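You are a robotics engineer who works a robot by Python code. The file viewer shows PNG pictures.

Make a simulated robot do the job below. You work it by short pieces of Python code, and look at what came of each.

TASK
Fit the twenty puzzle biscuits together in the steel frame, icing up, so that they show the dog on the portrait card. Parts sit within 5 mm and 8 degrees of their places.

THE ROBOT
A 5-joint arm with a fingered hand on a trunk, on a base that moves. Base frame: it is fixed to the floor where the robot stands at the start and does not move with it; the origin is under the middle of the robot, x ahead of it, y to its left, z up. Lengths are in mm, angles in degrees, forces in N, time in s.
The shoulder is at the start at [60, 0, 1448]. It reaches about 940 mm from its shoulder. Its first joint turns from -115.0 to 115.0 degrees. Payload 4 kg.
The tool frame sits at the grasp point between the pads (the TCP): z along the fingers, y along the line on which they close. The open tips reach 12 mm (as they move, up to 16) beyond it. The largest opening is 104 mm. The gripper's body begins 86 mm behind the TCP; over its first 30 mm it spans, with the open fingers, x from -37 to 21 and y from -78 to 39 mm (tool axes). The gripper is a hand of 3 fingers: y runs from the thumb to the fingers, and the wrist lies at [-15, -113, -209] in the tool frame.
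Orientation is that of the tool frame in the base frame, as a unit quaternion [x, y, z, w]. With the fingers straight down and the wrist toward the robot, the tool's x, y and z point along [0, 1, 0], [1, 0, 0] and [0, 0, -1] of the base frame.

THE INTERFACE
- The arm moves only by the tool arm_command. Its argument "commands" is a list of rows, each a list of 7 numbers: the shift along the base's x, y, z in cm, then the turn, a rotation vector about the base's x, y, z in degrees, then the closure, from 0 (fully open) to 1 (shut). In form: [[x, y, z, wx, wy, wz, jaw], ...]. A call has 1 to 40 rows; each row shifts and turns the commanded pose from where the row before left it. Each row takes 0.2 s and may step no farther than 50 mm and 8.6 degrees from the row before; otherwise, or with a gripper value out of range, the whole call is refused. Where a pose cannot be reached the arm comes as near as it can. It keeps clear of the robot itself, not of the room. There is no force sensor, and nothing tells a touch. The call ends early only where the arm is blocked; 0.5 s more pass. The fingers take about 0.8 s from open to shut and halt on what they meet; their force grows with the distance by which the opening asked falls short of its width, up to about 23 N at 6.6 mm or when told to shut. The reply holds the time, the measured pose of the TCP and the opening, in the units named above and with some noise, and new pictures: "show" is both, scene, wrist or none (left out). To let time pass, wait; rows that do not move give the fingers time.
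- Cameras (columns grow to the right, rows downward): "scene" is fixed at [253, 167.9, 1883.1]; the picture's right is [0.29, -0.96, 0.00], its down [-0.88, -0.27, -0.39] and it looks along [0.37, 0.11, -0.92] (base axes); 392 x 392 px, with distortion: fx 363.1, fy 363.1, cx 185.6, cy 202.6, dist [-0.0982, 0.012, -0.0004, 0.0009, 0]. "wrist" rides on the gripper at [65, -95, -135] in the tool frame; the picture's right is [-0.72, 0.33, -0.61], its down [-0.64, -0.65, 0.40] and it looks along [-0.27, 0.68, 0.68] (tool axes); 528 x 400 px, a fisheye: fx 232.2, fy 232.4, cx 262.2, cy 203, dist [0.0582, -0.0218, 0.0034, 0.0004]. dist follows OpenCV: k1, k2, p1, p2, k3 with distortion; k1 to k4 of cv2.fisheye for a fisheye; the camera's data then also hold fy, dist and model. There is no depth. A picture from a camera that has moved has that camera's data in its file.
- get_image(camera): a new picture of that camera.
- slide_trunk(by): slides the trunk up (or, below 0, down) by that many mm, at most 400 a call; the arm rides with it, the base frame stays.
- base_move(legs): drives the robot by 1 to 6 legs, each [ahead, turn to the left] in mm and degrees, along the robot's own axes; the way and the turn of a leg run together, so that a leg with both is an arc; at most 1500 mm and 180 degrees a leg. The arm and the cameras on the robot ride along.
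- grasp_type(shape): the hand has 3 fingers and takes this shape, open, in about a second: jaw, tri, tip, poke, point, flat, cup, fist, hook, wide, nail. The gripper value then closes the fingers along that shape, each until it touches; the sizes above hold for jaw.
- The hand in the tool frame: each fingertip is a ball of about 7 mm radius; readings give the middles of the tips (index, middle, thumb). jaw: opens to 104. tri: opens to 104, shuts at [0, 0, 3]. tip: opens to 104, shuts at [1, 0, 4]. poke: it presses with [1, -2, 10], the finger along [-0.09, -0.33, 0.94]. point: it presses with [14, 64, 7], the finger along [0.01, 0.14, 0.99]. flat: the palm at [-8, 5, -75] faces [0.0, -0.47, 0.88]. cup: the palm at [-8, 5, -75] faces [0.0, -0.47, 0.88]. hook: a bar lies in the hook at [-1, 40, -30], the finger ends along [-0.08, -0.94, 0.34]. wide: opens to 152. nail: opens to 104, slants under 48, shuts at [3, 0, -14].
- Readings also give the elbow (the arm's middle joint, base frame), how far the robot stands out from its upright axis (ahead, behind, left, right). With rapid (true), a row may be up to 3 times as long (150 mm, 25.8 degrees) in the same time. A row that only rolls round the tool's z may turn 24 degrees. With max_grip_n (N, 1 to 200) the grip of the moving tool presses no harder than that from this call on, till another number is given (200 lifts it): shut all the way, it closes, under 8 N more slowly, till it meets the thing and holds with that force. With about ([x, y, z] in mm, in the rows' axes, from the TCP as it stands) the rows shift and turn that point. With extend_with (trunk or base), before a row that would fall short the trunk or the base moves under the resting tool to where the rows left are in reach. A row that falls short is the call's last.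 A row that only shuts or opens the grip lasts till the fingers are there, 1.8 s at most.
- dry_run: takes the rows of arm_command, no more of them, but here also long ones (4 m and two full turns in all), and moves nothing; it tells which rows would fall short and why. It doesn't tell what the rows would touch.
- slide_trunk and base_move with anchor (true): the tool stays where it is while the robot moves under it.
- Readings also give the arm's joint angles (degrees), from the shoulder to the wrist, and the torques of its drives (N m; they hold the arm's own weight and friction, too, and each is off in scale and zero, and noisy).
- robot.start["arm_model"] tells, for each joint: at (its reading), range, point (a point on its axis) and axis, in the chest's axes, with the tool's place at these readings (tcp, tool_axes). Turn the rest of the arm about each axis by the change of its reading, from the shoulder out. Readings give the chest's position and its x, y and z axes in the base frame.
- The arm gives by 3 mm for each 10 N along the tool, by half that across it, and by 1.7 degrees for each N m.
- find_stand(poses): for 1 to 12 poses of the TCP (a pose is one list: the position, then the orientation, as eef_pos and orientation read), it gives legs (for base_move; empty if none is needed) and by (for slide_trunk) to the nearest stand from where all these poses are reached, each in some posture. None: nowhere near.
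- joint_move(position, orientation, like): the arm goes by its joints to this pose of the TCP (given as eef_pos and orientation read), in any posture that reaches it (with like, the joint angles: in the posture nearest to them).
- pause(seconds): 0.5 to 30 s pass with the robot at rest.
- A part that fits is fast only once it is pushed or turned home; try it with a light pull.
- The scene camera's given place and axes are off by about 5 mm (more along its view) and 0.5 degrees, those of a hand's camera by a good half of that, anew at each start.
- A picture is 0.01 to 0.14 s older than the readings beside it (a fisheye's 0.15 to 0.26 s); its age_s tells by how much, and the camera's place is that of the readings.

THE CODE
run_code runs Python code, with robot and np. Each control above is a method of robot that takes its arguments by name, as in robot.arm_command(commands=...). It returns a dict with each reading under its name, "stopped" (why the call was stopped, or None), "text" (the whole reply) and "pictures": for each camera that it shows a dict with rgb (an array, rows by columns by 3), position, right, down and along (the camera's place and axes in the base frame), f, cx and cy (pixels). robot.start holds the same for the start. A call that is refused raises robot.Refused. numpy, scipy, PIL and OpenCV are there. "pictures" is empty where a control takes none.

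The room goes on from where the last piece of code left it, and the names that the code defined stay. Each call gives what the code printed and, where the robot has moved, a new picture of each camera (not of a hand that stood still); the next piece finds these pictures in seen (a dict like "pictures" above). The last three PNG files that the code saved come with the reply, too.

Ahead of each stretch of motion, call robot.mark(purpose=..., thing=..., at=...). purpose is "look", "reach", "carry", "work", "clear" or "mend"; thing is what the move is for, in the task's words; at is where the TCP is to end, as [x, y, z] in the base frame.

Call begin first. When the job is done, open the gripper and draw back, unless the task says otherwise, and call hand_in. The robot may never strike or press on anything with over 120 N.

Request:
begin()

```text
The code runs in /workdir/runs/start0.
time: 0.0
eef_pos: [134.1, 274.2, 955.6]
orientation: [0.177, 0.953, 0.246, 0.017]
finger_gap: 103.6
shape: jaw
fingertips: [[6.5, 58.3, 2.6], [-11.3, 59.4, 4.0], [-0.2, -59.2, 2.0]]
joint angles: [-71.2, 101.0, 0.0, 127.9, 0.0, -114.4, 3.4]
joint torques: [0.49, -11.56, -0.55, 3.7, 0.03, -1.02, 0.16]
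elbow: [163.8, 309.1, 1348.2]
trunk travel left (down, up): [-961.0, 29.0]
robot x, y, heading: [1.1, 1.1, 0.1]
stands out: [286.0, 286.0, 390.0, 326.0]
chest position: [-0.3, 0.5, 1447.2]
chest axes: [[1.0, 0.0, 0.0], [0.0, 1.0, -0.0002], [0.0, 0.0002, 1.0]]
at 0 s; pictures: scene, wrist
```

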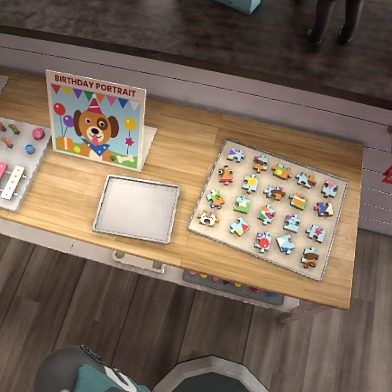

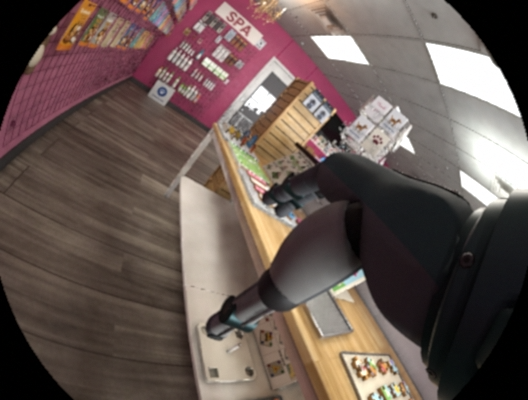

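```python
import numpy as np, cv2, os
from PIL import Image
s=robot.start
for k,v in s.items():
    if k!='pictures': print(k,':',v)
for c,p in s['pictures'].items():
    print(c,{k:(v if k!='rgb' else v.shape) for k,v in p.items()})
im=s['pictures']['scene']['rgb']
Image.fromarray(im).resize((1176,1176),Image.LANCZOS).save('a.png')
print(os.getcwd(), os.listdir('.'))
print([m for m in dir(robot) if not m.startswith('_')])
```

```text
stopped : None
text : time: 0.0
eef_pos: [134.1, 274.2, 955.6]
orientation: [0.177, 0.953, 0.246, 0.017]
finger_gap: 103.6
shape: jaw
fingertips: [[6.5, 58.3, 2.6], [-11.3, 59.4, 4.0], [-0.2, -59.2, 2.0]]
joint angles: [-71.2, 101.0, 0.0, 127.9, 0.0, -114.4, 3.4]
joint torques: [0.49, -11.56, -0.55, 3.7, 0.03, -1.02, 0.16]
elbow: [163.8, 309.1, 1348.2]
trunk travel left (down, up): [-961.0, 29.0]
robot x, y, heading: [1.1, 1.1, 0.1]
stands out: [286.0, 286.0, 390.0, 326.0]
chest position: [-0.3, 0.5, 1447.2]
chest axes: [[1.0, 0.0, 0.0], [0.0, 1.0, -0.0002], [0.0, 0.0002, 1.0]]
time : 0.0
eef_pos : [134.1, 274.2, 955.6]
orientation : [0.177, 0.953, 0.246, 0.017]
finger_gap : 103.6
shape : jaw
fingertips : [[6.5, 58.3, 2.6], [-11.3, 59.4, 4.0], [-0.2, -59.2, 2.0]]
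joint angles : [-71.2, 101.0, 0.0, 127.9, 0.0, -114.4, 3.4]
joint torques : [0.49, -11.56, -0.55, 3.7, 0.03, -1.02, 0.16]
elbow : [163.8, 309.1, 1348.2]
trunk travel left (down, up) : [-961.0, 29.0]
robot x, y, heading : [1.1, 1.1, 0.1]
stands out : [286.0, 286.0, 390.0, 326.0]
chest position : [-0.3, 0.5, 1447.2]
chest axes : [[1.0, 0.0, 0.0], [0.0, 1.0, -0.0002], [0.0, 0.0002, 1.0]]
arm_model : {'at': [-71.18, 101.0, 0.0, 127.86, 0.0, -114.39, 3.4], 'range': [[-112.0, 112.0], [-18.0, 155.0], [0.0, 0.0], [2.0, 147.0], [0.0, 0.0], [-115.0, 115.0], [-172.0, 172.0]], 'point': [[60.0, -0.3, -99.9], [60.0, -0.3, 0.1], [92.3, 94.3, -19.3], [165.2, 308.3, -101.3], [145.6, 250.7, -204.1], [87.0, 78.9, -362.8], [107.5, 139.2, -391.8]], 'axis': [[0.0, 0.0002, -1.0], [-0.9465, 0.3227, 0.0001], [0.0, 0.0, 0.0], [-0.9465, 0.3227, 0.0001], [0.0, 0.0, 0.0], [-0.9465, 0.3227, 0.0001], [0.2937, 0.8617, -0.4139]], 'slides': [False, False, False, False, False, False, False], 'tcp': [135.3, 273.8, -491.5], 'tool_axes': [[-0.9369, 0.3453, 0.0541], [0.3281, 0.8156, 0.4767], [0.1205, 0.4643, -0.8774]]}
scene {'position': array([ 253. ,  167.9, 1883.1]), 'right': array([ 0.2918, -0.9565,  0.    ]), 'down': array([-0.8814, -0.2689, -0.3883]), 'along': array([ 0.3714,  0.1133, -0.9215]), 'f': 363.1, 'cx': 185.6, 'cy': 202.6, 'fy': 363.1, 'dist': array([-0.0982,  0.012 , -0.0004,  0.0009,  0.    ]), 'model': 'radial', 'age_s': 0.097, 'rgb': (392, 392, 3)}
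wrist {'position': array([  27.1,  155.3, 1032.7]), 'right': array([ 0.7073, -0.2682,  0.6541]), 'down': array([ 0.4337, -0.5661, -0.701 ]), 'along': array([ 0.5582,  0.7794, -0.2842]), 'f': 232.2, 'cx': 262.2, 'cy': 203.0, 'fy': 232.4, 'dist': array([ 0.0582, -0.0218,  0.0034,  0.0004]), 'model': 'fisheye', 'age_s': 0.183, 'rgb': (400, 528, 3)}
/workdir/runs/start0 ['now.json', '.link', '.new', 'a.png', '.mark', '.shown', 'printed.txt', 'pics']
['Refused', 'start']
at 0 s; pictures: a.png
```

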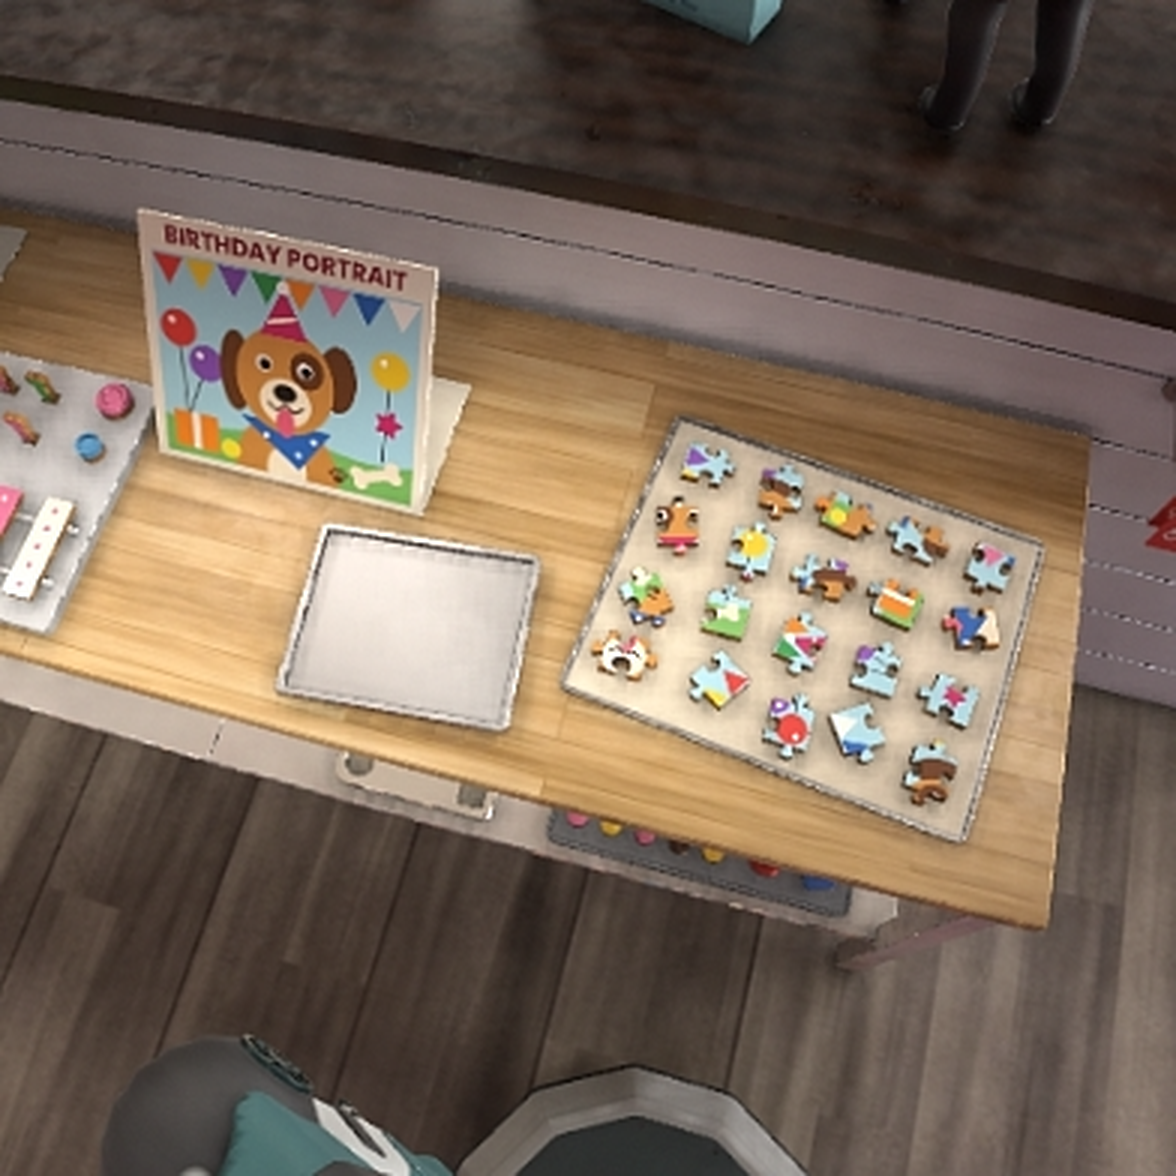

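```python
from scipy.spatial.transform import Rotation as Rot
import pickle
def grab(cam,n=1):
    ims=[];
    for i in range(n):
        r=robot.get_image(camera=cam); p=r['pictures'][cam]; ims.append(p['rgb'].astype(np.float32))
    p=dict(p); p['avg']=np.mean(ims,0); p['r']={k:v for k,v in r.items() if k not in('pictures','text')}
    return p
S0=grab('scene',16); W0=grab('wrist',8)
print(S0['r'])
def up(im,box,k,name=None):
    x0,y0,x1,y1=box
    o=cv2.resize(np.clip(im[y0:y1,x0:x1],0,255).astype(np.uint8),None,fx=k,fy=k,interpolation=cv2.INTER_CUBIC)
    if name: Image.fromarray(o).save(name)
    return o
up(S0['avg'],(180,130,356,290),7,'a.png')
up(S0['avg'],(40,60,190,250),6,'b.png')
up(W0['avg'],(160,120,460,400),4,'c.png')
```

```text
{'stopped': None, 'taken': ''}
at 0 s; pictures: a.png, b.png, c.png
```

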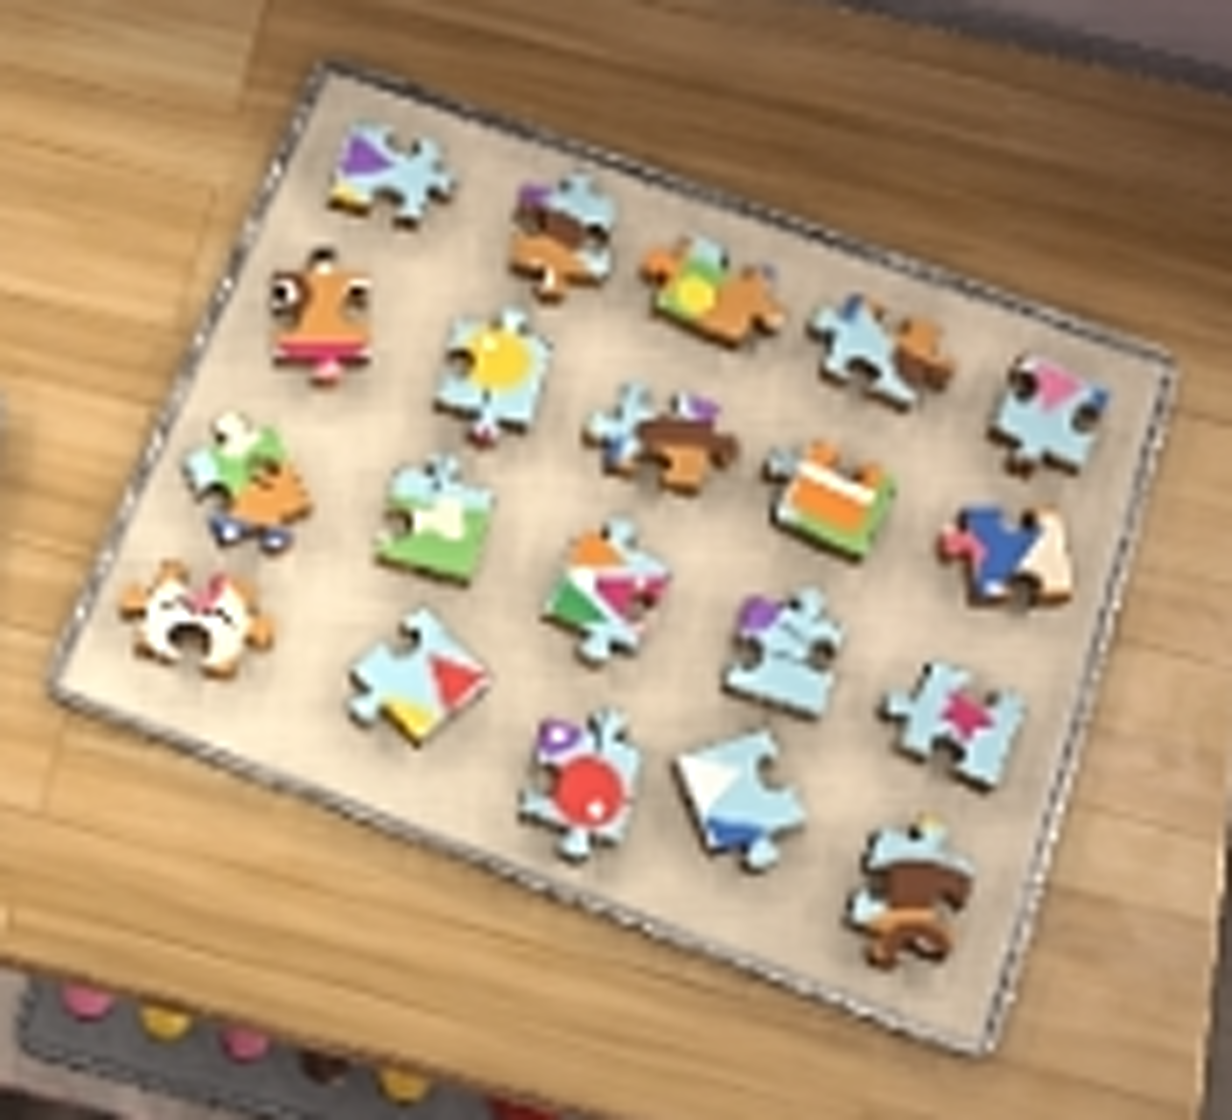

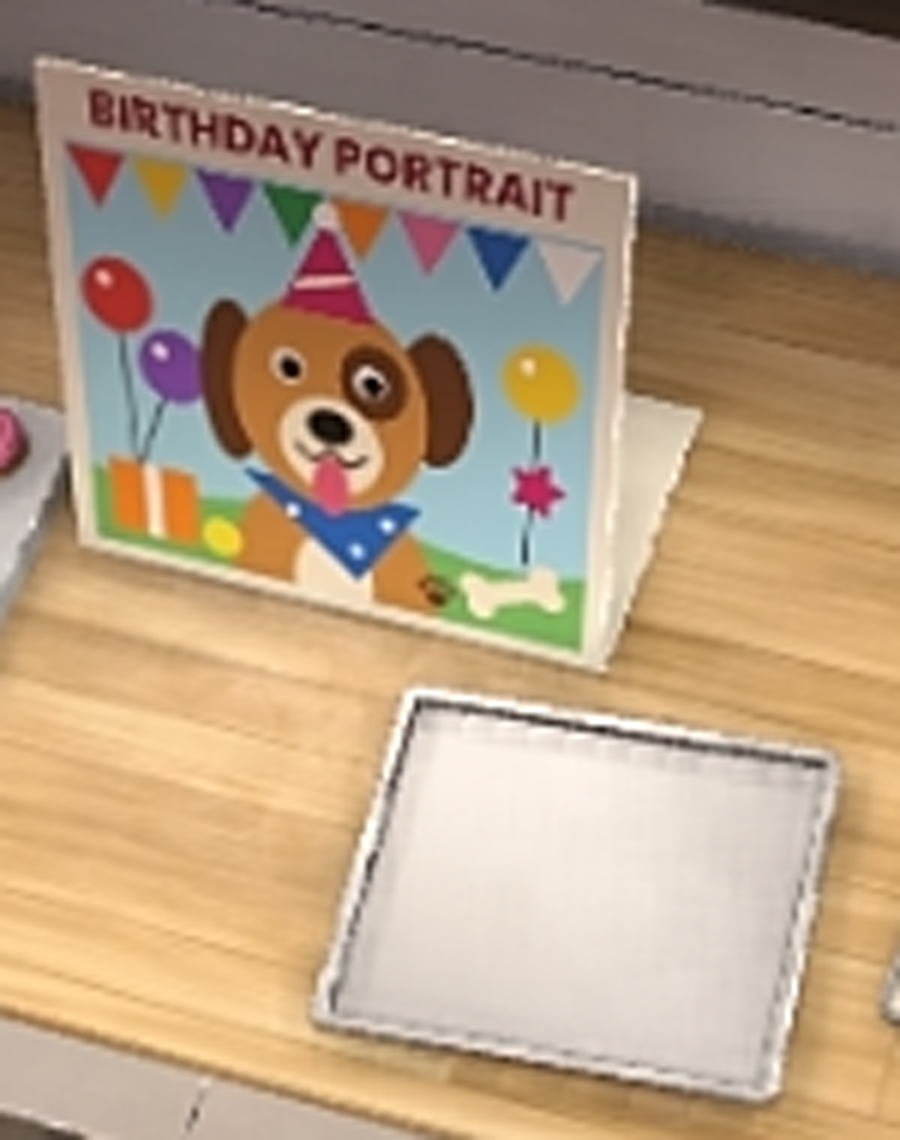

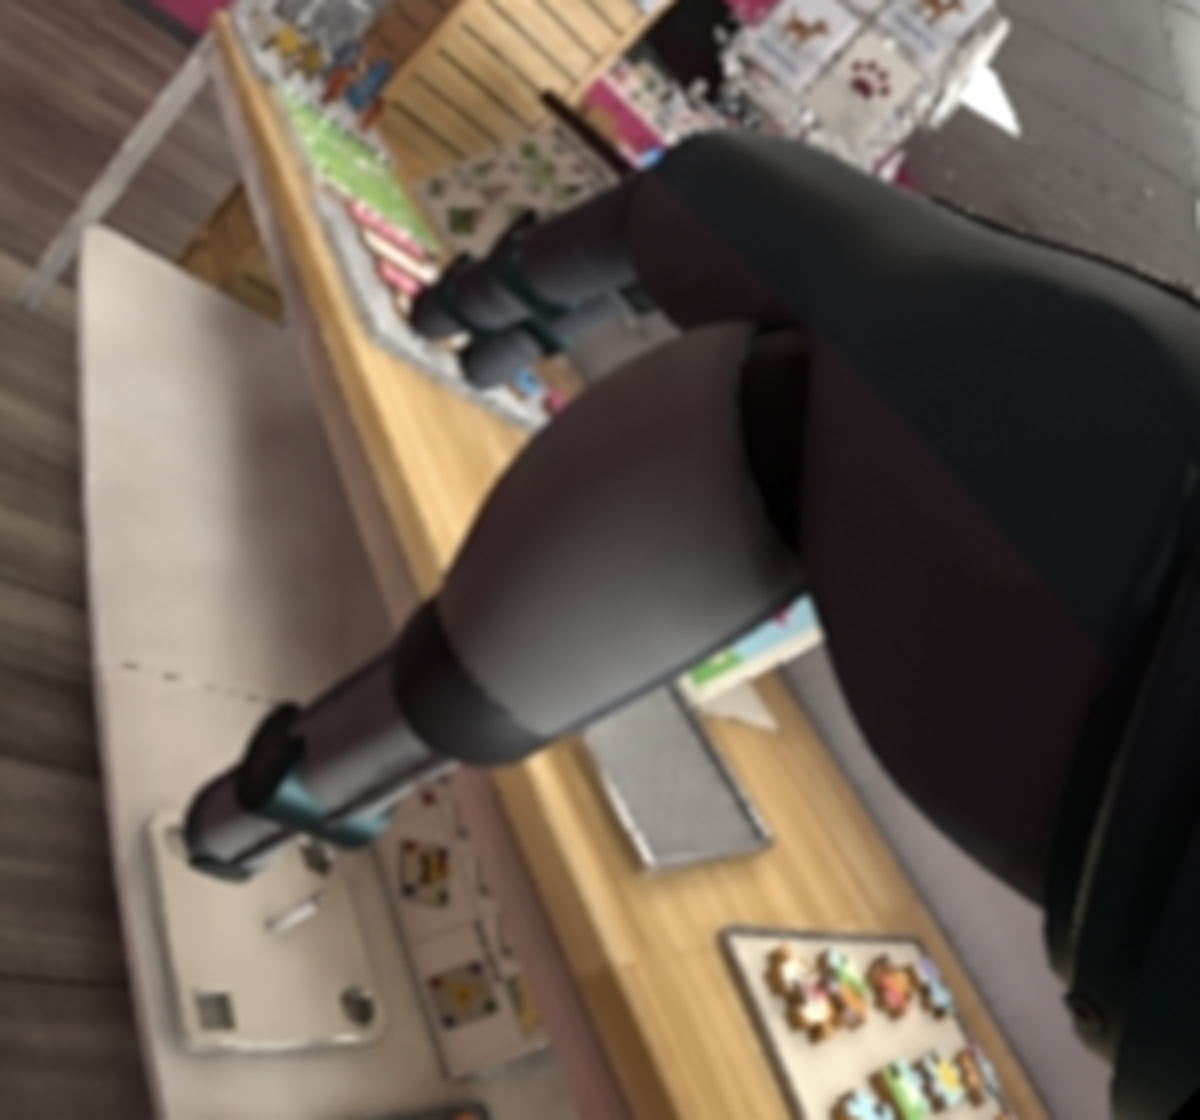

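```python
def Rc(p): 
    M=np.stack([p['right'],p['down'],p['along']],1).astype(float)
    U,_,Vt=np.linalg.svd(M); return U@Vt
def Kmat(p): return np.array([[p['f'],0,p['cx']],[0,p['fy'],p['cy']],[0,0,1.]])
def rays(p,uv):
    uv=np.asarray(uv,float).reshape(-1,1,2)
    if p['model']=='fisheye':
        xd=(uv[:,0,0]-p['cx'])/p['f']; yd=(uv[:,0,1]-p['cy'])/p['fy']; td=np.hypot(xd,yd); t=td.copy(); k=p['dist']
        for _ in range(20):
            f=t*(1+k[0]*t**2+k[1]*t**4+k[2]*t**6+k[3]*t**8)-td
            t-=f/(1+3*k[0]*t**2+5*k[1]*t**4+7*k[2]*t**6+9*k[3]*t**8)
        s=np.sin(t)/np.maximum(td,1e-9)
        d=np.stack([xd*s,yd*s,np.cos(t)],1)
    else:
        n=cv2.undistortPointsIter(uv,Kmat(p),np.array(p['dist'],float),None,None,(3,50,1e-9))[:,0]
        d=np.c_[n,np.ones(len(n))]; d/=np.linalg.norm(d,axis=1,keepdims=True)
    return d@Rc(p).T
def proj(p,P):
    P=np.asarray(P,float); sh=P.shape[:-1]; c=(P.reshape(-1,3)-p['position'])@Rc(p); k=p['dist']
    if p['model']=='fisheye':
        r=np.hypot(c[:,0],c[:,1]); t=np.arctan2(r,c[:,2]); td=t*(1+k[0]*t**2+k[1]*t**4+k[2]*t**6+k[3]*t**8)
        s=td/np.maximum(r,1e-9); x=c[:,0]*s; y=c[:,1]*s
    else:
        a=c[:,0]/c[:,2]; b=c[:,1]/c[:,2]; r2=a*a+b*b; g=1+k[0]*r2+k[1]*r2**2+k[4]*r2**3
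        x=a*g+2*k[2]*a*b+k[3]*(r2+2*a*a); y=b*g+k[2]*(r2+2*b*b)+2*k[3]*a*b
    return np.stack([x*p['f']+p['cx'],y*p['fy']+p['cy']],1).reshape(*sh,2)
def onz(p,uv,z):
    d=rays(p,uv); t=(z-p['position'][2])/d[:,2]; return p['position']+d*t[:,None]
def tri(obs):
    A=np.zeros((3,3));b=np.zeros(3)
    for p,uv in obs:
        d=rays(p,uv)[0]; M=np.eye(3)-np.outer(d,d); A+=M; b+=M@p['position']
    X=np.linalg.solve(A,b); return X,[np.round(proj(p,X)-uv,1) for p,uv in obs]
def u2p(box,k,x,y): return np.array([box[0]+(x+.5)/k-.5,box[1]+(y+.5)/k-.5])
A=(180,130);B=(40,60);C=(160,120)
for a,c in [(u2p(B,6,775,1100),u2p(C,4,648,868)),(u2p(B,6,842,755),u2p(C,4,772,840)),(u2p(A,7,48,695),u2p(C,4,725,930)),(u2p(A,7,322,60),u2p(C,4,918,938)),(u2p(B,6,603,670),u2p(C,4,692,708)),(u2p(B,6,703,410),u2p(C,4,775,728))]:
    print(tri([(S0,a),(W0,c)]))
```

```text
(array([556.01585159, 321.06360537, 754.33473077]), [array([-1.1, -0. ]), array([0.7, 1.3])])
(array([761.57218526, 347.1833341 , 757.11410571]), [array([-1. , -0.1]), array([0.6, 0.9])])
(array([620.0405755 , 277.80022841, 752.13506238]), [array([-0.2, -0. ]), array([0.1, 0.2])])
(array([998.00247806, 241.42013131, 750.69286247]), [array([0.1, 0. ]), array([-0. , -0.1])])
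(array([779.9225543 , 497.97808238, 744.22021991]), [array([-0.2,  0. ]), array([0.1, 0.2])])
(array([971.356176  , 503.39824854, 742.02469218]), [array([-0.8, -0. ]), array([0.4, 0.6])])
at 0 s; pictures: none, as the robot has not moved
```

```python
def ortho(p,x0,x1,y0,y1,z,res,key='avg',interp=cv2.INTER_CUBIC):
    # picture: up=+x, right=-y
    xs=np.arange(x1,x0,-res); ys=np.arange(y1,y0,-res)
    X,Y=np.meshgrid(xs,ys,indexing='ij')
    uv=proj(p,np.stack([X,Y,np.full_like(X,z)],-1)).astype(np.float32)
    im=p[key] if key in p else p['rgb']
    return np.clip(cv2.remap(im.astype(np.float32),uv[...,0],uv[...,1],interp),0,255).astype(np.uint8)
def grid(o,x1,y1,res,step=50):
    o=o.copy()
    for x in np.arange(np.floor(x1/step)*step,x1-o.shape[0]*res,-step):
        r=int((x1-x)/res); cv2.line(o,(0,r),(12,r),(255,0,0),1); cv2.putText(o,str(int(x)),(14,r+4),0,0.4,(255,0,0),1)
    for y in np.arange(np.floor(y1/step)*step,y1-o.shape[1]*res,-step):
        c=int((y1-y)/res); cv2.line(o,(c,0),(c,12),(255,0,0),1); cv2.putText(o,str(int(y)),(c-10,24),0,0.4,(255,0,0),1)
    return o
def save(o,n): Image.fromarray(o).save(n)
save(grid(ortho(S0,400.,1150.,-350.,850.,755,0.8),1150,850,0.8),'a.png')
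```

```text
at 0 s; pictures: a.png
```

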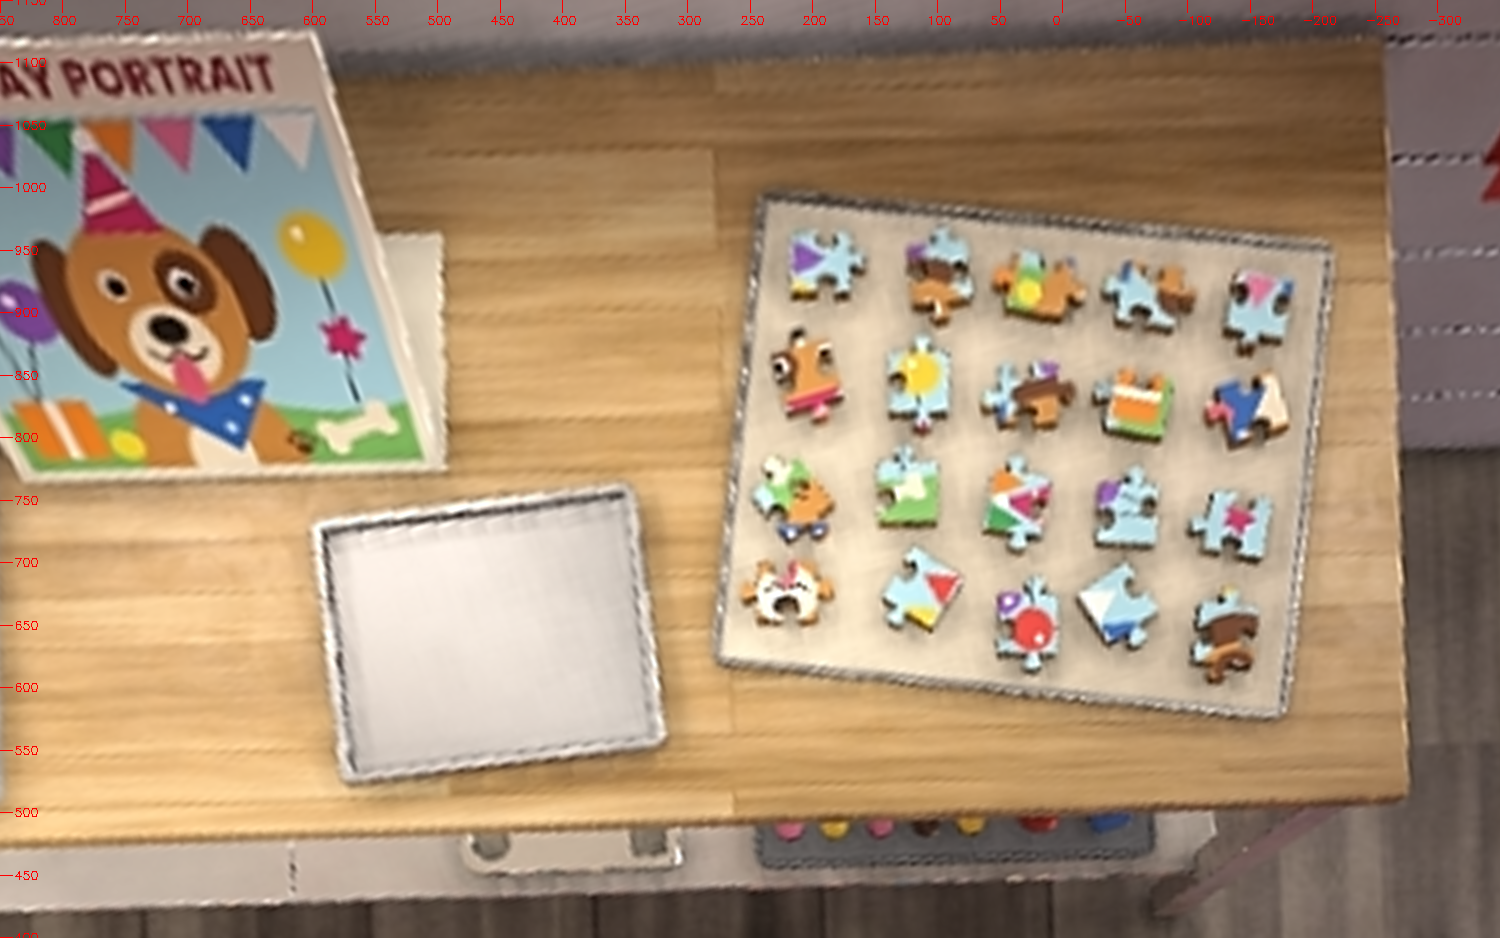

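```python
import time
cc=[u2p(B,6,65,143),u2p(B,6,604,248),u2p(B,6,582,655),u2p(B,6,95,533)]
def norm(p,uv):
    d=rays(p,uv)@Rc(p); return d[:,:2]/d[:,2:]
Hc=cv2.getPerspectiveTransform(np.float32([[0,0],[5,0],[5,4],[0,4]]),norm(S0,cc).astype(np.float32))
def cardimg(k,m=0.0):
    U,V=np.meshgrid(np.arange(-m,5+m,1/k)+.5/k,np.arange(-m,4+m,1/k)+.5/k)
    h=np.stack([U,V,np.ones_like(U)],-1)@Hc.T
    P=S0['position']+(h/h[...,2:])@Rc(S0).T*1000
    uv=proj(S0,P).astype(np.float32)
    return np.clip(cv2.remap(S0['avg'],uv[...,0],uv[...,1],cv2.INTER_CUBIC),0,255).astype(np.uint8)
o=cardimg(200,0.25)
for i in range(6): cv2.line(o,(50+200*i,50),(50+200*i,850),(0,0,0),1)
for i in range(5): cv2.line(o,(50,50+200*i),(1050,50+200*i),(0,0,0),1)
save(o,'a.png')
save(grid(ortho(S0,570.,1010.,-230.,290.,758,0.36),1010,290,0.36),'b.png')
```

```text
at 0 s; pictures: a.png, b.png
```

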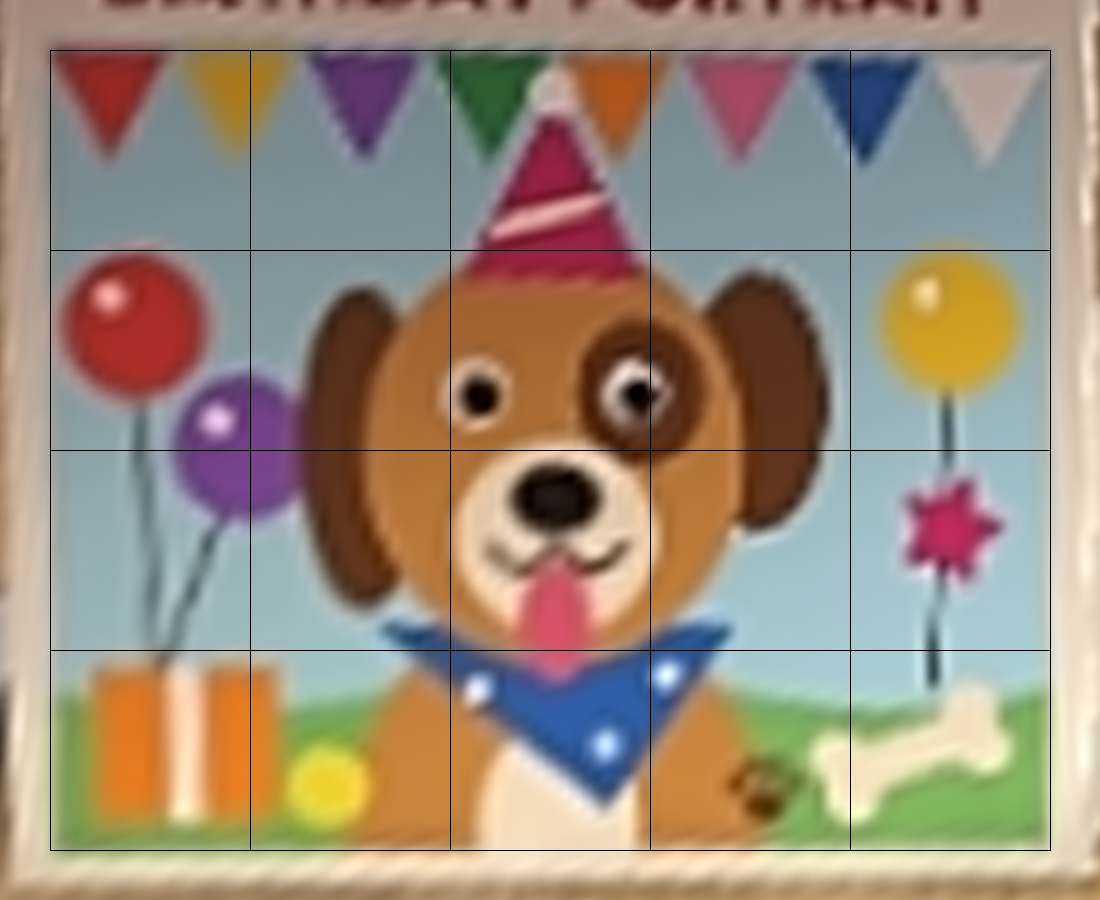

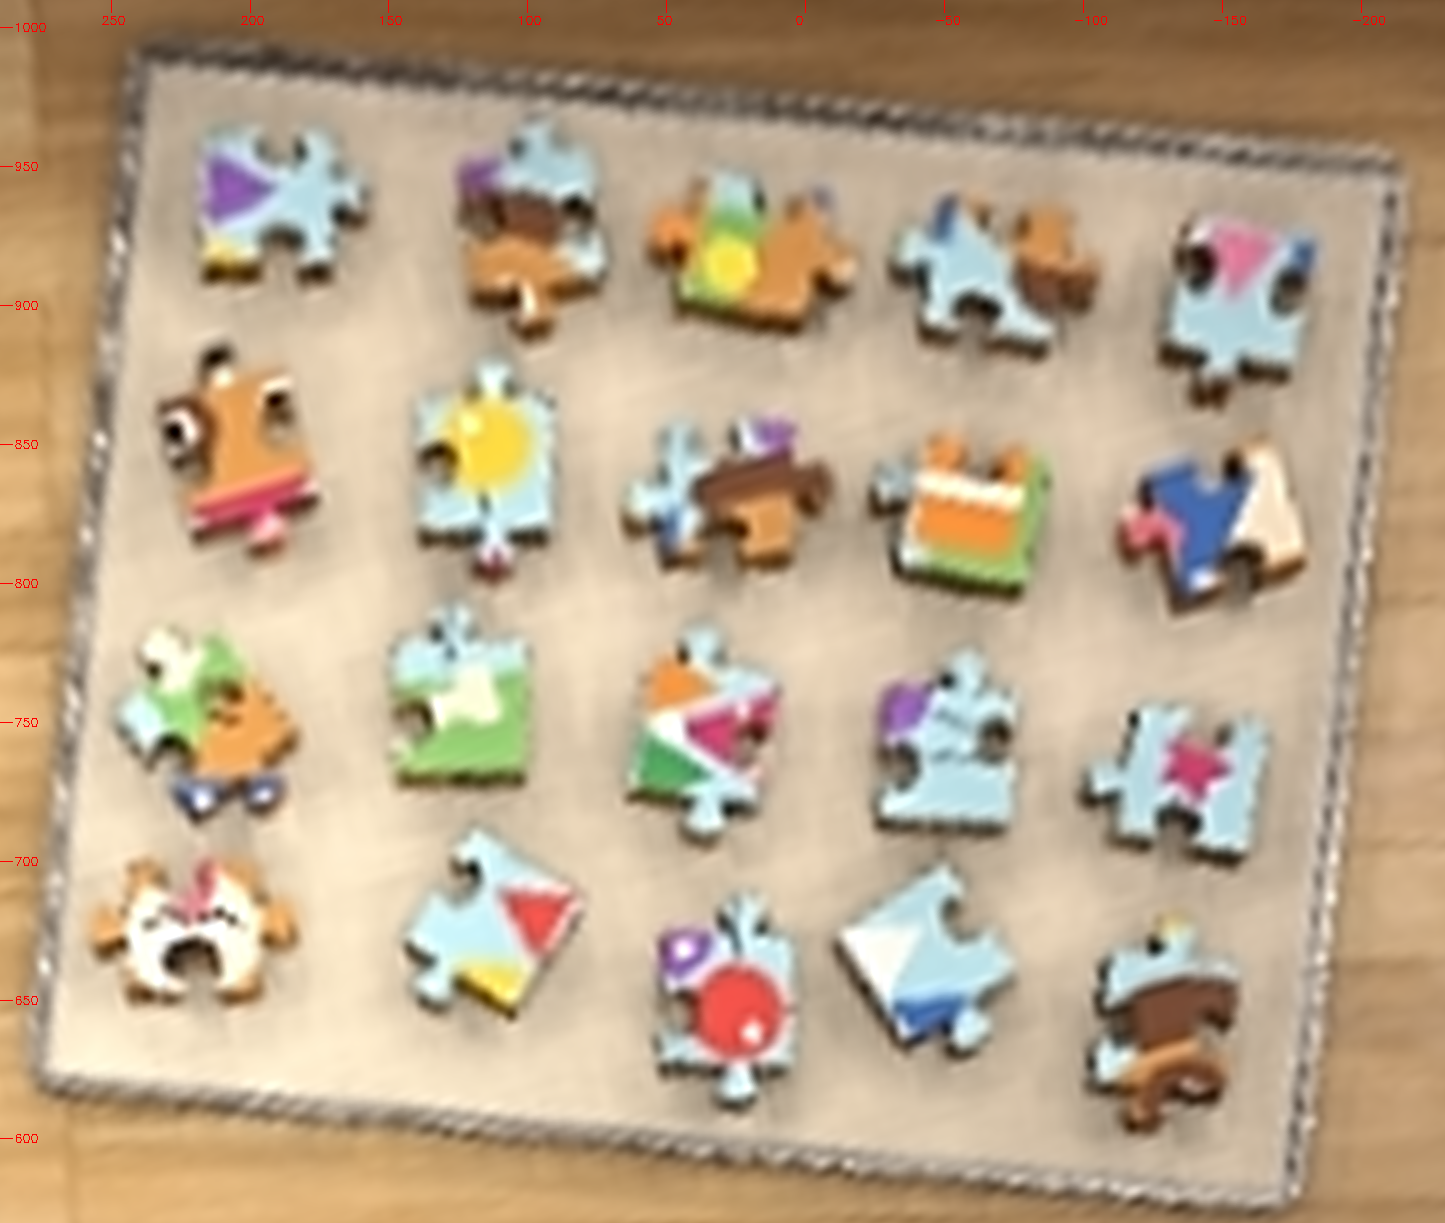

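```python
am=robot.start['arm_model']; AT=np.array(am['at']); PT=np.array(am['point']); AX=np.array(am['axis'])
T0=np.eye(4); Rm=np.array(am['tool_axes']).T; U,_,Vt=np.linalg.svd(Rm); T0[:3,:3]=U@Vt; T0[:3,3]=am['tcp']
def fk(q,ret=False):
    T=np.eye(4); pts=[]
    for i in range(7):
        pts.append(T[:3,:3]@PT[i]+T[:3,3])
        if np.linalg.norm(AX[i])<.5: continue
        R=Rot.from_rotvec(AX[i]/np.linalg.norm(AX[i])*np.radians(q[i]-AT[i])).as_matrix()
        M=np.eye(4); M[:3,:3]=R; M[:3,3]=PT[i]-R@PT[i]; T=T@M
    return (T@T0,np.array(pts)) if ret else T@T0
T,pts=fk([0,0,0,0,0,0,0],True); print(np.round(T,3)); print(np.round(pts,1))
print('roll axis in tool',T0[:3,:3].T@AX[6],'wrist in tool',T0[:3,:3].T@(PT[5]-T0[:3,3]), T0[:3,:3].T@(PT[6]-T0[:3,3]))
# shelf, leg, base
F=(0,0)
print('shelf item corner',tri([(S0,u2p(F,3,492,820)),(W0,u2p(C,4,185,1048))]))
print('leg foot',onz(S0,[u2p(F,3,845,965)],0))
for z in (200,250,300,350,400): print(z,'shelf edge',np.round(onz(S0,[u2p(F,3,215,757),u2p(F,3,850,935)],z)[:,:2]).tolist(),'base',np.round(onz(S0,[u2p(F,3,640,1065),u2p(F,3,530,1090),u2p(F,3,745,1098),u2p(F,3,460,1165),u2p(F,3,810,1172)],z)[:,:2]).tolist())
print('table edge',onz(S0,[u2p(F,3,0,655),u2p(F,3,1047,927)],745))
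# card plane from homography
h1,h2,h3=Hc[:,0],Hc[:,1],Hc[:,2]; Rs=Rc(S0)
bl=onz(S0,[u2p(B,6,80,545),u2p(B,6,603,670),u2p(B,6,703,410)],746); print(bl)
for nm,uv,base in(('TR',u2p(B,6,637,177),bl[1]),('TL',u2p(B,6,38,60),bl[0])):
    d=rays(S0,uv)[0]; e=bl[0]-bl[1]; e/=np.linalg.norm(e); t=((base-S0['position'])@e)/(d@e); print(nm,S0['position']+t*d)
```

```text
[[ 0.00000e+00 -7.99000e-01  6.02000e-01  9.52640e+01]
 [ 1.00000e+00 -0.00000e+00 -0.00000e+00  1.45300e+01]
 [ 0.00000e+00  6.02000e-01  7.99000e-01  9.29459e+02]
 [ 0.00000e+00  0.00000e+00  0.00000e+00  1.00000e+00]]
[[ 6.000e+01 -3.000e-01 -9.990e+01]
 [ 6.000e+01 -3.000e-01  1.000e-01]
 [ 6.000e+01 -4.000e-01  1.019e+02]
 [ 9.740e+01 -4.000e-01  3.395e+02]
 [ 6.000e+01 -5.000e-01  4.529e+02]
 [ 6.000e+01 -5.000e-01  6.941e+02]
 [ 6.000e+01 -5.000e-01  7.640e+02]]
roll axis in tool [-3.93240583e-06  6.01845469e-01  7.98675041e-01] wrist in tool [ -15.08767588 -113.45471503 -209.24382828] [ -15.04069342  -71.37325539 -153.32881646]
shelf item corner (array([549.97988437, 369.8664877 , 244.90856896]), [array([-1.5,  0. ]), array([0.7, 1.6])])
leg foot [[ 533.07471561 -249.05624086    0.        ]]
200 shelf edge [[524.0, 826.0], [549.0, -203.0]] base [[280.0, 52.0], [201.0, 194.0], [280.0, -105.0], [76.0, 259.0], [208.0, -218.0]]
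250 shelf edge [[516.0, 806.0], [540.0, -192.0]] base [[280.0, 56.0], [203.0, 193.0], [279.0, -97.0], [81.0, 256.0], [210.0, -207.0]]
300 shelf edge [[508.0, 787.0], [531.0, -181.0]] base [[279.0, 59.0], [204.0, 193.0], [278.0, -89.0], [86.0, 253.0], [211.0, -195.0]]
350 shelf edge [[500.0, 767.0], [522.0, -170.0]] base [[278.0, 62.0], [206.0, 192.0], [277.0, -81.0], [92.0, 251.0], [212.0, -184.0]]
400 shelf edge [[492.0, 748.0], [514.0, -159.0]] base [[277.0, 66.0], [208.0, 191.0], [276.0, -73.0], [97.0, 248.0], [214.0, -172.0]]
table edge [[ 470.24881552  902.07754288  745.        ]
 [ 517.30914597 -280.70687432  745.        ]]
[[767.98232219 835.62665402 746.        ]
 [779.35927081 496.75148467 746.        ]
 [969.69394299 499.42134803 746.        ]]
TR [ 930.20256248  501.81569868 1007.10159569]
TL [ 919.34952845  840.70845724 1004.83953058]
at 0 s; pictures: none, as the robot has not moved
```

```python
from scipy.optimize import brentq, least_squares, minimize
A_T=np.array([0,0.601845,0.798675]); W_T=np.array([-15.07,-113.45,-209.24])
def Rz(d): return Rot.from_euler('z',d,degrees=True).as_matrix()
def toolR(th,phi,beta=0.):
    # th: yaw of tool y (thumb->finger); phi: lean about tool y; beta: finger side lower
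    R0=np.array([[0,1,0],[1,0,0],[0,0,-1.]])
    return Rz(th)@Rot.from_euler('y',beta,degrees=True).as_matrix()@R0@Rot.from_euler('y',phi,degrees=True).as_matrix()
def offplane(p,R,sh):
    w=p+R@W_T; a=R@A_T; d=w[:2]-sh[:2]; d=d/np.linalg.norm(d); return d[0]*a[1]-d[1]*a[0]
def solve_phi(p,th,sh,beta=0.,lim=60):
    f=lambda ph: offplane(np.asarray(p,float),toolR(th,ph,beta),sh)
    if f(-lim)*f(lim)>0: return None
    return brentq(f,-lim,lim)
def wrap(a): return (a+180)%360-180
def solve_th(p,phi,sh,flip=False,beta=0.):
    az=np.degrees(np.arctan2(p[1]-sh[1],p[0]-sh[0]))+(180 if flip else 0)
    return brentq(lambda th: offplane(np.asarray(p,float),toolR(th,phi,beta),sh),az-80,az+80)
L1=np.hypot(37.4,339.4); L2=np.hypot(37.4,354.6); O1=np.degrees(np.arctan2(37.4,339.4)); O2=np.degrees(np.arctan2(37.4,354.6))
def ik(p,R,sh,head=0.):
    w=p+R@W_T; a=R@A_T; d=w-sh; r=np.hypot(d[0],d[1]); az=np.degrees(np.arctan2(d[1],d[0])); D=np.hypot(r,d[2])
    c=(D*D-L1*L1-L2*L2)/(2*L1*L2)
    if abs(c)>1: return None
    b=np.degrees(np.arccos(c)); el=np.degrees(np.arctan2(r,d[2])); u=el-np.degrees(np.arctan2(L2*np.sin(np.radians(b)),L1+L2*c))
    q2=u-O1; q4=b+O1+O2
    al=Rz(-az)@a; pit=np.degrees(np.arctan2(al[0],al[2]))%360; q6=pit-q2-q4
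    xl=Rz(-az)@R[:,0]; e1=np.array([0,1.,0]); e2=np.cross(al,e1); q7=np.degrees(np.arctan2(xl@e2,xl@e1))
    return np.array([-(az-head),q2,0,q4,0,q6,q7])
def okq(q,m=2): return q is not None and abs(q[0])<112-m and -18+m<q[1]<155-m and 16<q[3]<147-m and abs(q[5])<115-m and abs(q[6])<172-m
print(ik(np.array(s['eef_pos']),Rot.from_quat(s['orientation']).as_matrix(),np.array([60,0,1447.3])))
# piece poses from the scene picture
init={(0,1):(940,195,90),(1,1):(928,98,-90),(3,1):(920,20,-8),(2,3):(910,-68,-98),(0,3):(900,-157,-7),
(1,2):(848,205,-162),(1,4):(842,113,0),(2,1):(830,28,-88),(3,0):(825,-62,80),(3,2):(820,-155,110),
(3,3):(750,215,128),(3,4):(752,123,0),(0,2):(745,36,78),(2,0):(738,-52,88),(2,4):(728,-140,-10),
(2,2):(675,220,180),(0,0):(678,113,-125),(1,0):(648,27,180),(0,4):(667,-45,125),(1,3):(642,-130,82)}
FR=[643.,459.,7.]; PITCH=48.
def cell(rc):
    v=Rz(FR[2])@np.array([(1.5-rc[0])*PITCH,(2-rc[1])*PITCH,0]); return np.array([FR[0]+v[0],FR[1]+v[1]])
def axes(rc):
    b=0 if (rc[0]+rc[1])%2==0 else 90
    return [b,b+64,b-64,b+180,b+244,b+116]
def options(rc,sh,pm=42,pe=32):
    x,y,yaw=init[rc]; P0=np.array([x,y,756.]); P1=np.r_[cell(rc),756.]; out=[]
    for al in axes(rc):
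        ph0=solve_phi(P0,yaw+al,sh); ph1=solve_phi(P1,FR[2]+al,sh)
        if ph0 is None or ph1 is None or abs(ph0)>pm or abs(ph1)>pe: continue
        q0=ik(P0,toolR(yaw+al,ph0),sh); q2=ik(P1,toolR(FR[2]+al,ph1),sh)
        if not(okq(q0) and okq(q2)): continue
        f0=abs(q0[6])>90; f2=abs(q2[6])>90
        th=solve_th(P0,ph1,sh,f0); q1=ik(P0,toolR(th,ph1),sh)
        if not okq(q1) or (f0 and q0[6]*q1[6]<0): continue
        out.append((al,int(f0),int(f2),round(ph0),round(ph1),round(wrap(th-yaw-al))))
    return out
for sy in (0,100,160,220,260,300):
    sh=np.array([232.,sy,1110.]); o={rc:options(rc,sh) for rc in init}
    print(sy,sum(len(v)>0 for v in o.values()),[rc for rc in sorted(o) if not o[rc]])
sh=np.array([232.,240,1110.])
for rc in sorted(init): print(rc,options(rc,sh))
```

```text
[ -71.95937695  100.94057918    0.          127.92276068    0.
 -114.28873568    3.76861371]
0 8 [(0, 0), (0, 1), (0, 2), (1, 0), (1, 2), (1, 3), (2, 0), (2, 1), (2, 3), (3, 0), (3, 1), (3, 2)]
100 9 [(0, 0), (0, 1), (0, 2), (1, 0), (1, 2), (1, 3), (2, 0), (2, 1), (2, 3), (3, 0), (3, 1)]
160 9 [(0, 0), (0, 1), (0, 2), (0, 3), (1, 0), (1, 2), (1, 3), (2, 1), (2, 3), (3, 0), (3, 3)]
220 8 [(0, 0), (0, 1), (0, 2), (0, 3), (1, 0), (1, 1), (1, 2), (1, 3), (2, 3), (3, 0), (3, 2), (3, 3)]
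260 9 [(0, 0), (0, 1), (0, 2), (1, 0), (1, 1), (1, 2), (1, 3), (2, 3), (3, 0), (3, 2), (3, 3)]
300 7 [(0, 0), (0, 1), (0, 2), (0, 3), (0, 4), (1, 0), (1, 1), (1, 2), (1, 3), (2, 0), (3, 0), (3, 2), (3, 4)]
(0, 0) [(64, 0, 0, 40, -32, 82)]
(0, 1) []
(0, 2) []
(0, 3) []
(0, 4) [(180, 0, 1, 15, 8, 9)]
(1, 0) []
(1, 1) []
(1, 2) []
(1, 3) []
(1, 4) [(26, 0, 0, -34, -14, -21), (334, 0, 0, 9, 26, -20)]
(2, 0) [(244, 0, 1, -2, -29, 32)]
(2, 1) [(26, 0, 0, 38, 0, 41)]
(2, 2) [(180, 0, 1, -3, 22, -33)]
(2, 3) []
(2, 4) [(0, 0, 0, -22, 5, -36)]
(3, 0) []
(3, 1) [(0, 0, 0, -8, 22, -39)]
(3, 2) []
(3, 3) []
(3, 4) [(26, 0, 0, -34, -12, -24)]
at 0 s; pictures: none, as the robot has not moved
```

```python
robot.mark(purpose='reach',thing='puzzle biscuits on the tray',at=[752,123,860])
r=robot.base_move(legs=[[0,76],[278,-61]])
print(r['text']); print({k:v for k,v in r['pictures']['scene'].items() if k!='rgb'})
```

```text
time: 6.6
eef_pos: [252.9, 477.9, 956.0]
orientation: [0.064, 0.967, 0.246, -0.012]
finger_gap: 103.6
shape: jaw
fingertips: [[6.5, 58.3, 2.6], [-11.3, 59.4, 4.0], [-0.2, -59.2, 2.0]]
joint angles: [-71.2, 100.9, 0.0, 127.9, 0.0, -114.2, 3.4]
joint torques: [0.2, -11.37, -0.42, 4.11, -0.02, -1.08, 0.19]
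elbow: [274.1, 519.0, 1350.4]
trunk travel left (down, up): [-961.0, 29.0]
robot x, y, heading: [183.4, 178.4, 13.7]
stands out: [286.0, 286.0, 391.0, 326.0]
chest position: [186.5, 180.2, 1447.6]
chest axes: [[0.9721, 0.2344, -0.0005], [-0.2344, 0.9721, -0.0002], [0.0004, 0.0003, 1.0]]
{'position': array([ 253. ,  167.9, 1883.1]), 'right': array([ 0.2918, -0.9565,  0.    ]), 'down': array([-0.8814, -0.2689, -0.3883]), 'along': array([ 0.3714,  0.1133, -0.9215]), 'f': 363.1, 'cx': 185.6, 'cy': 202.6, 'fy': 363.1, 'dist': array([-0.0982,  0.012 , -0.0004,  0.0009,  0.    ]), 'model': 'radial', 'age_s': 0.066}
at 7 s; pictures: scene, wrist
```

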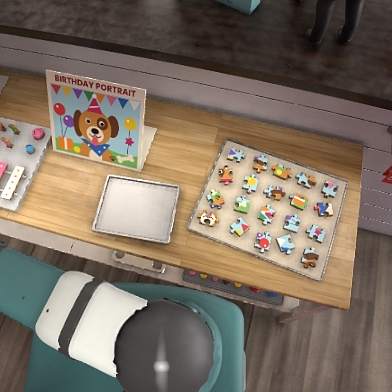

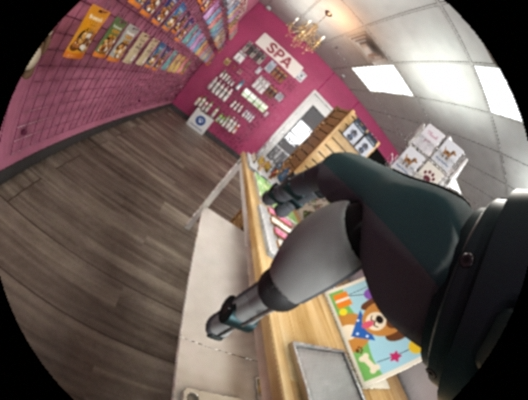

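```python
class St: pass
G=St(); G.log=[]
def upd(r):
    G.r={k:v for k,v in r.items() if k not in('pictures','text')}
    G.mp=np.array(r['eef_pos'],float); G.mR=Rot.from_quat(r['orientation']).as_matrix()
    ca=np.array(r['chest axes']); G.head=np.degrees(np.arctan2(ca[0][1],ca[0][0]))
    G.shm=np.array(r['chest position'])+60*ca[0]-0.3*ca[1]
    G.q=np.array(r['joint angles']); G.log.append(G.r)
upd(r); G.sh=G.shm.copy(); G.p=G.mp.copy(); G.R=G.mR.copy(); G.jaw=0.
print(G.sh,G.head,ik(G.p,G.R,G.sh,G.head),offplane(G.p,G.R,G.sh))
def fkw(q,sh=None):
    sh=G.sh if sh is None else sh
    T=fk(q); H=Rz(G.head); return sh+H@(T[:3,3]-np.array([60,-.3,.1])),H@T[:3,:3]
def mkrows(poses):
    rows=[];p=G.p;R=G.R
    for (p1,R1,j) in poses:
        rows.append([*((p1-p)/10),*np.degrees(Rot.from_matrix(R1@R.T).as_rotvec()),float(j)]); p,R=p1,R1
    return [[float(x) for x in rw] for rw in rows]
def ease(n): 
    t=np.arange(1,n+1)/n; return 0.5*t+0.5*(0.5-0.5*np.cos(np.pi*t))
def steps(rows):
    a=np.array(rows); return round(np.linalg.norm(a[:,:3],axis=1).max()*10,1),round(np.linalg.norm(a[:,3:6],axis=1).max(),1)
pt=np.array([600,420,1225.]); th=solve_th(pt,0,G.sh); q1=ik(pt,toolR(th,0),G.sh,G.head); q0=ik(G.p,G.R,G.sh,G.head); print(th,q1)
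poses=[(*fkw(q0+(q1-q0)*t),0.) for t in ease(14)]
rows=mkrows(poses); print(steps(rows)); print(np.round([p[0] for p in poses]))
print(robot.dry_run(commands=rows)['text'])
```

```text
[ 244.89632  193.97237 1447.57006] 13.556797883491724 [ -71.99180659  100.90238215    0.          127.962999      0.
 -114.26229384    3.82078268] -0.01415253045291033
30.425533902769903 [-1.68687360e+01  1.97777746e+01  0.00000000e+00  1.40087380e+02
  0.00000000e+00 -1.68651649e+01  5.13152643e-13]
(np.float64(49.0), np.float64(5.5))
[[ 263.  494.  960.]
 [ 282.  512.  966.]
 [ 307.  531.  975.]
 [ 339.  548.  989.]
 [ 375.  560. 1007.]
 [ 415.  565. 1030.]
 [ 456.  562. 1056.]
 [ 494.  550. 1084.]
 [ 527.  532. 1114.]
 [ 554.  509. 1142.]
 [ 574.  484. 1169.]
 [ 587.  459. 1192.]
 [ 596.  437. 1211.]
 [ 600.  420. 1225.]]
would fall short: row 2, 3, 4, 5, 6, 7, 8, 9, 10, 11, 12, 13, 14 (row 2: the arm would meet the robot's body; short by 27.0 mm and 3.0 degrees; another posture of the arm reaches the last pose; with extend_with the robot looks for a place from which the rows are in reach)
fingertips at the last pose, as now bent (base frame): [[647.0, 454.0, 1222.0], [656.0, 440.0, 1221.0], [549.0, 390.0, 1223.0]]
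at 7 s; pictures: scene, wrist
```

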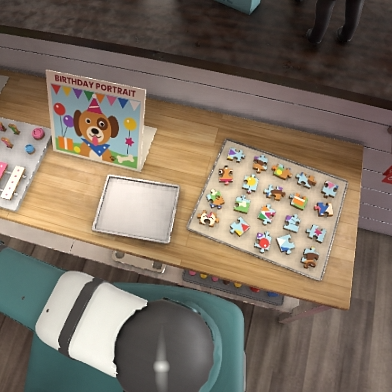

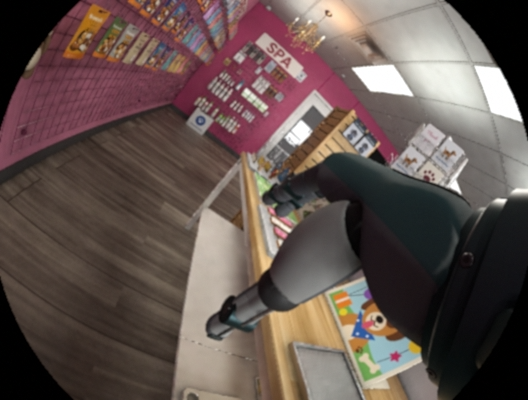

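```python
pt=np.array([650,430,1215.]); th=solve_th(pt,0,G.sh); q1=ik(pt,toolR(th,0),G.sh,G.head); print(th,q1)
q0=G.q.copy()
poses=[]
for t in ease(18):
    q=q0+(q1-q0)*np.array([t**1.6,1-(1-t)**1.4,0,t**2,0,t,t])
    poses.append((*fkw(q),0.))
rows=mkrows(poses); print(steps(rows)); print(np.round([p[0] for p in poses]))
print(robot.dry_run(commands=rows)['text'])
```

```text
28.384624832717886 [-1.48278269e+01  2.60107882e+01  0.00000000e+00  1.31040147e+02
  0.00000000e+00 -1.40509448e+01  1.24454441e-13]
(np.float64(48.2), np.float64(5.4))
[[ 257.  499.  962.]
 [ 263.  524.  970.]
 [ 272.  551.  982.]
 [ 286.  579.  997.]
 [ 305.  606. 1016.]
 [ 329.  630. 1038.]
 [ 360.  649. 1063.]
 [ 395.  660. 1088.]
 [ 434.  663. 1114.]
 [ 475.  656. 1139.]
 [ 514.  639. 1161.]
 [ 551.  615. 1180.]
 [ 583.  586. 1195.]
 [ 608.  552. 1207.]
 [ 627.  518. 1214.]
 [ 640.  485. 1217.]
 [ 647.  455. 1218.]
 [ 650.  430. 1215.]]
every row is in reach
fingertips at the last pose, as now bent (base frame): [[698.0, 463.0, 1212.0], [707.0, 448.0, 1211.0], [598.0, 401.0, 1213.0]]
at 7 s; pictures: scene, wrist
```

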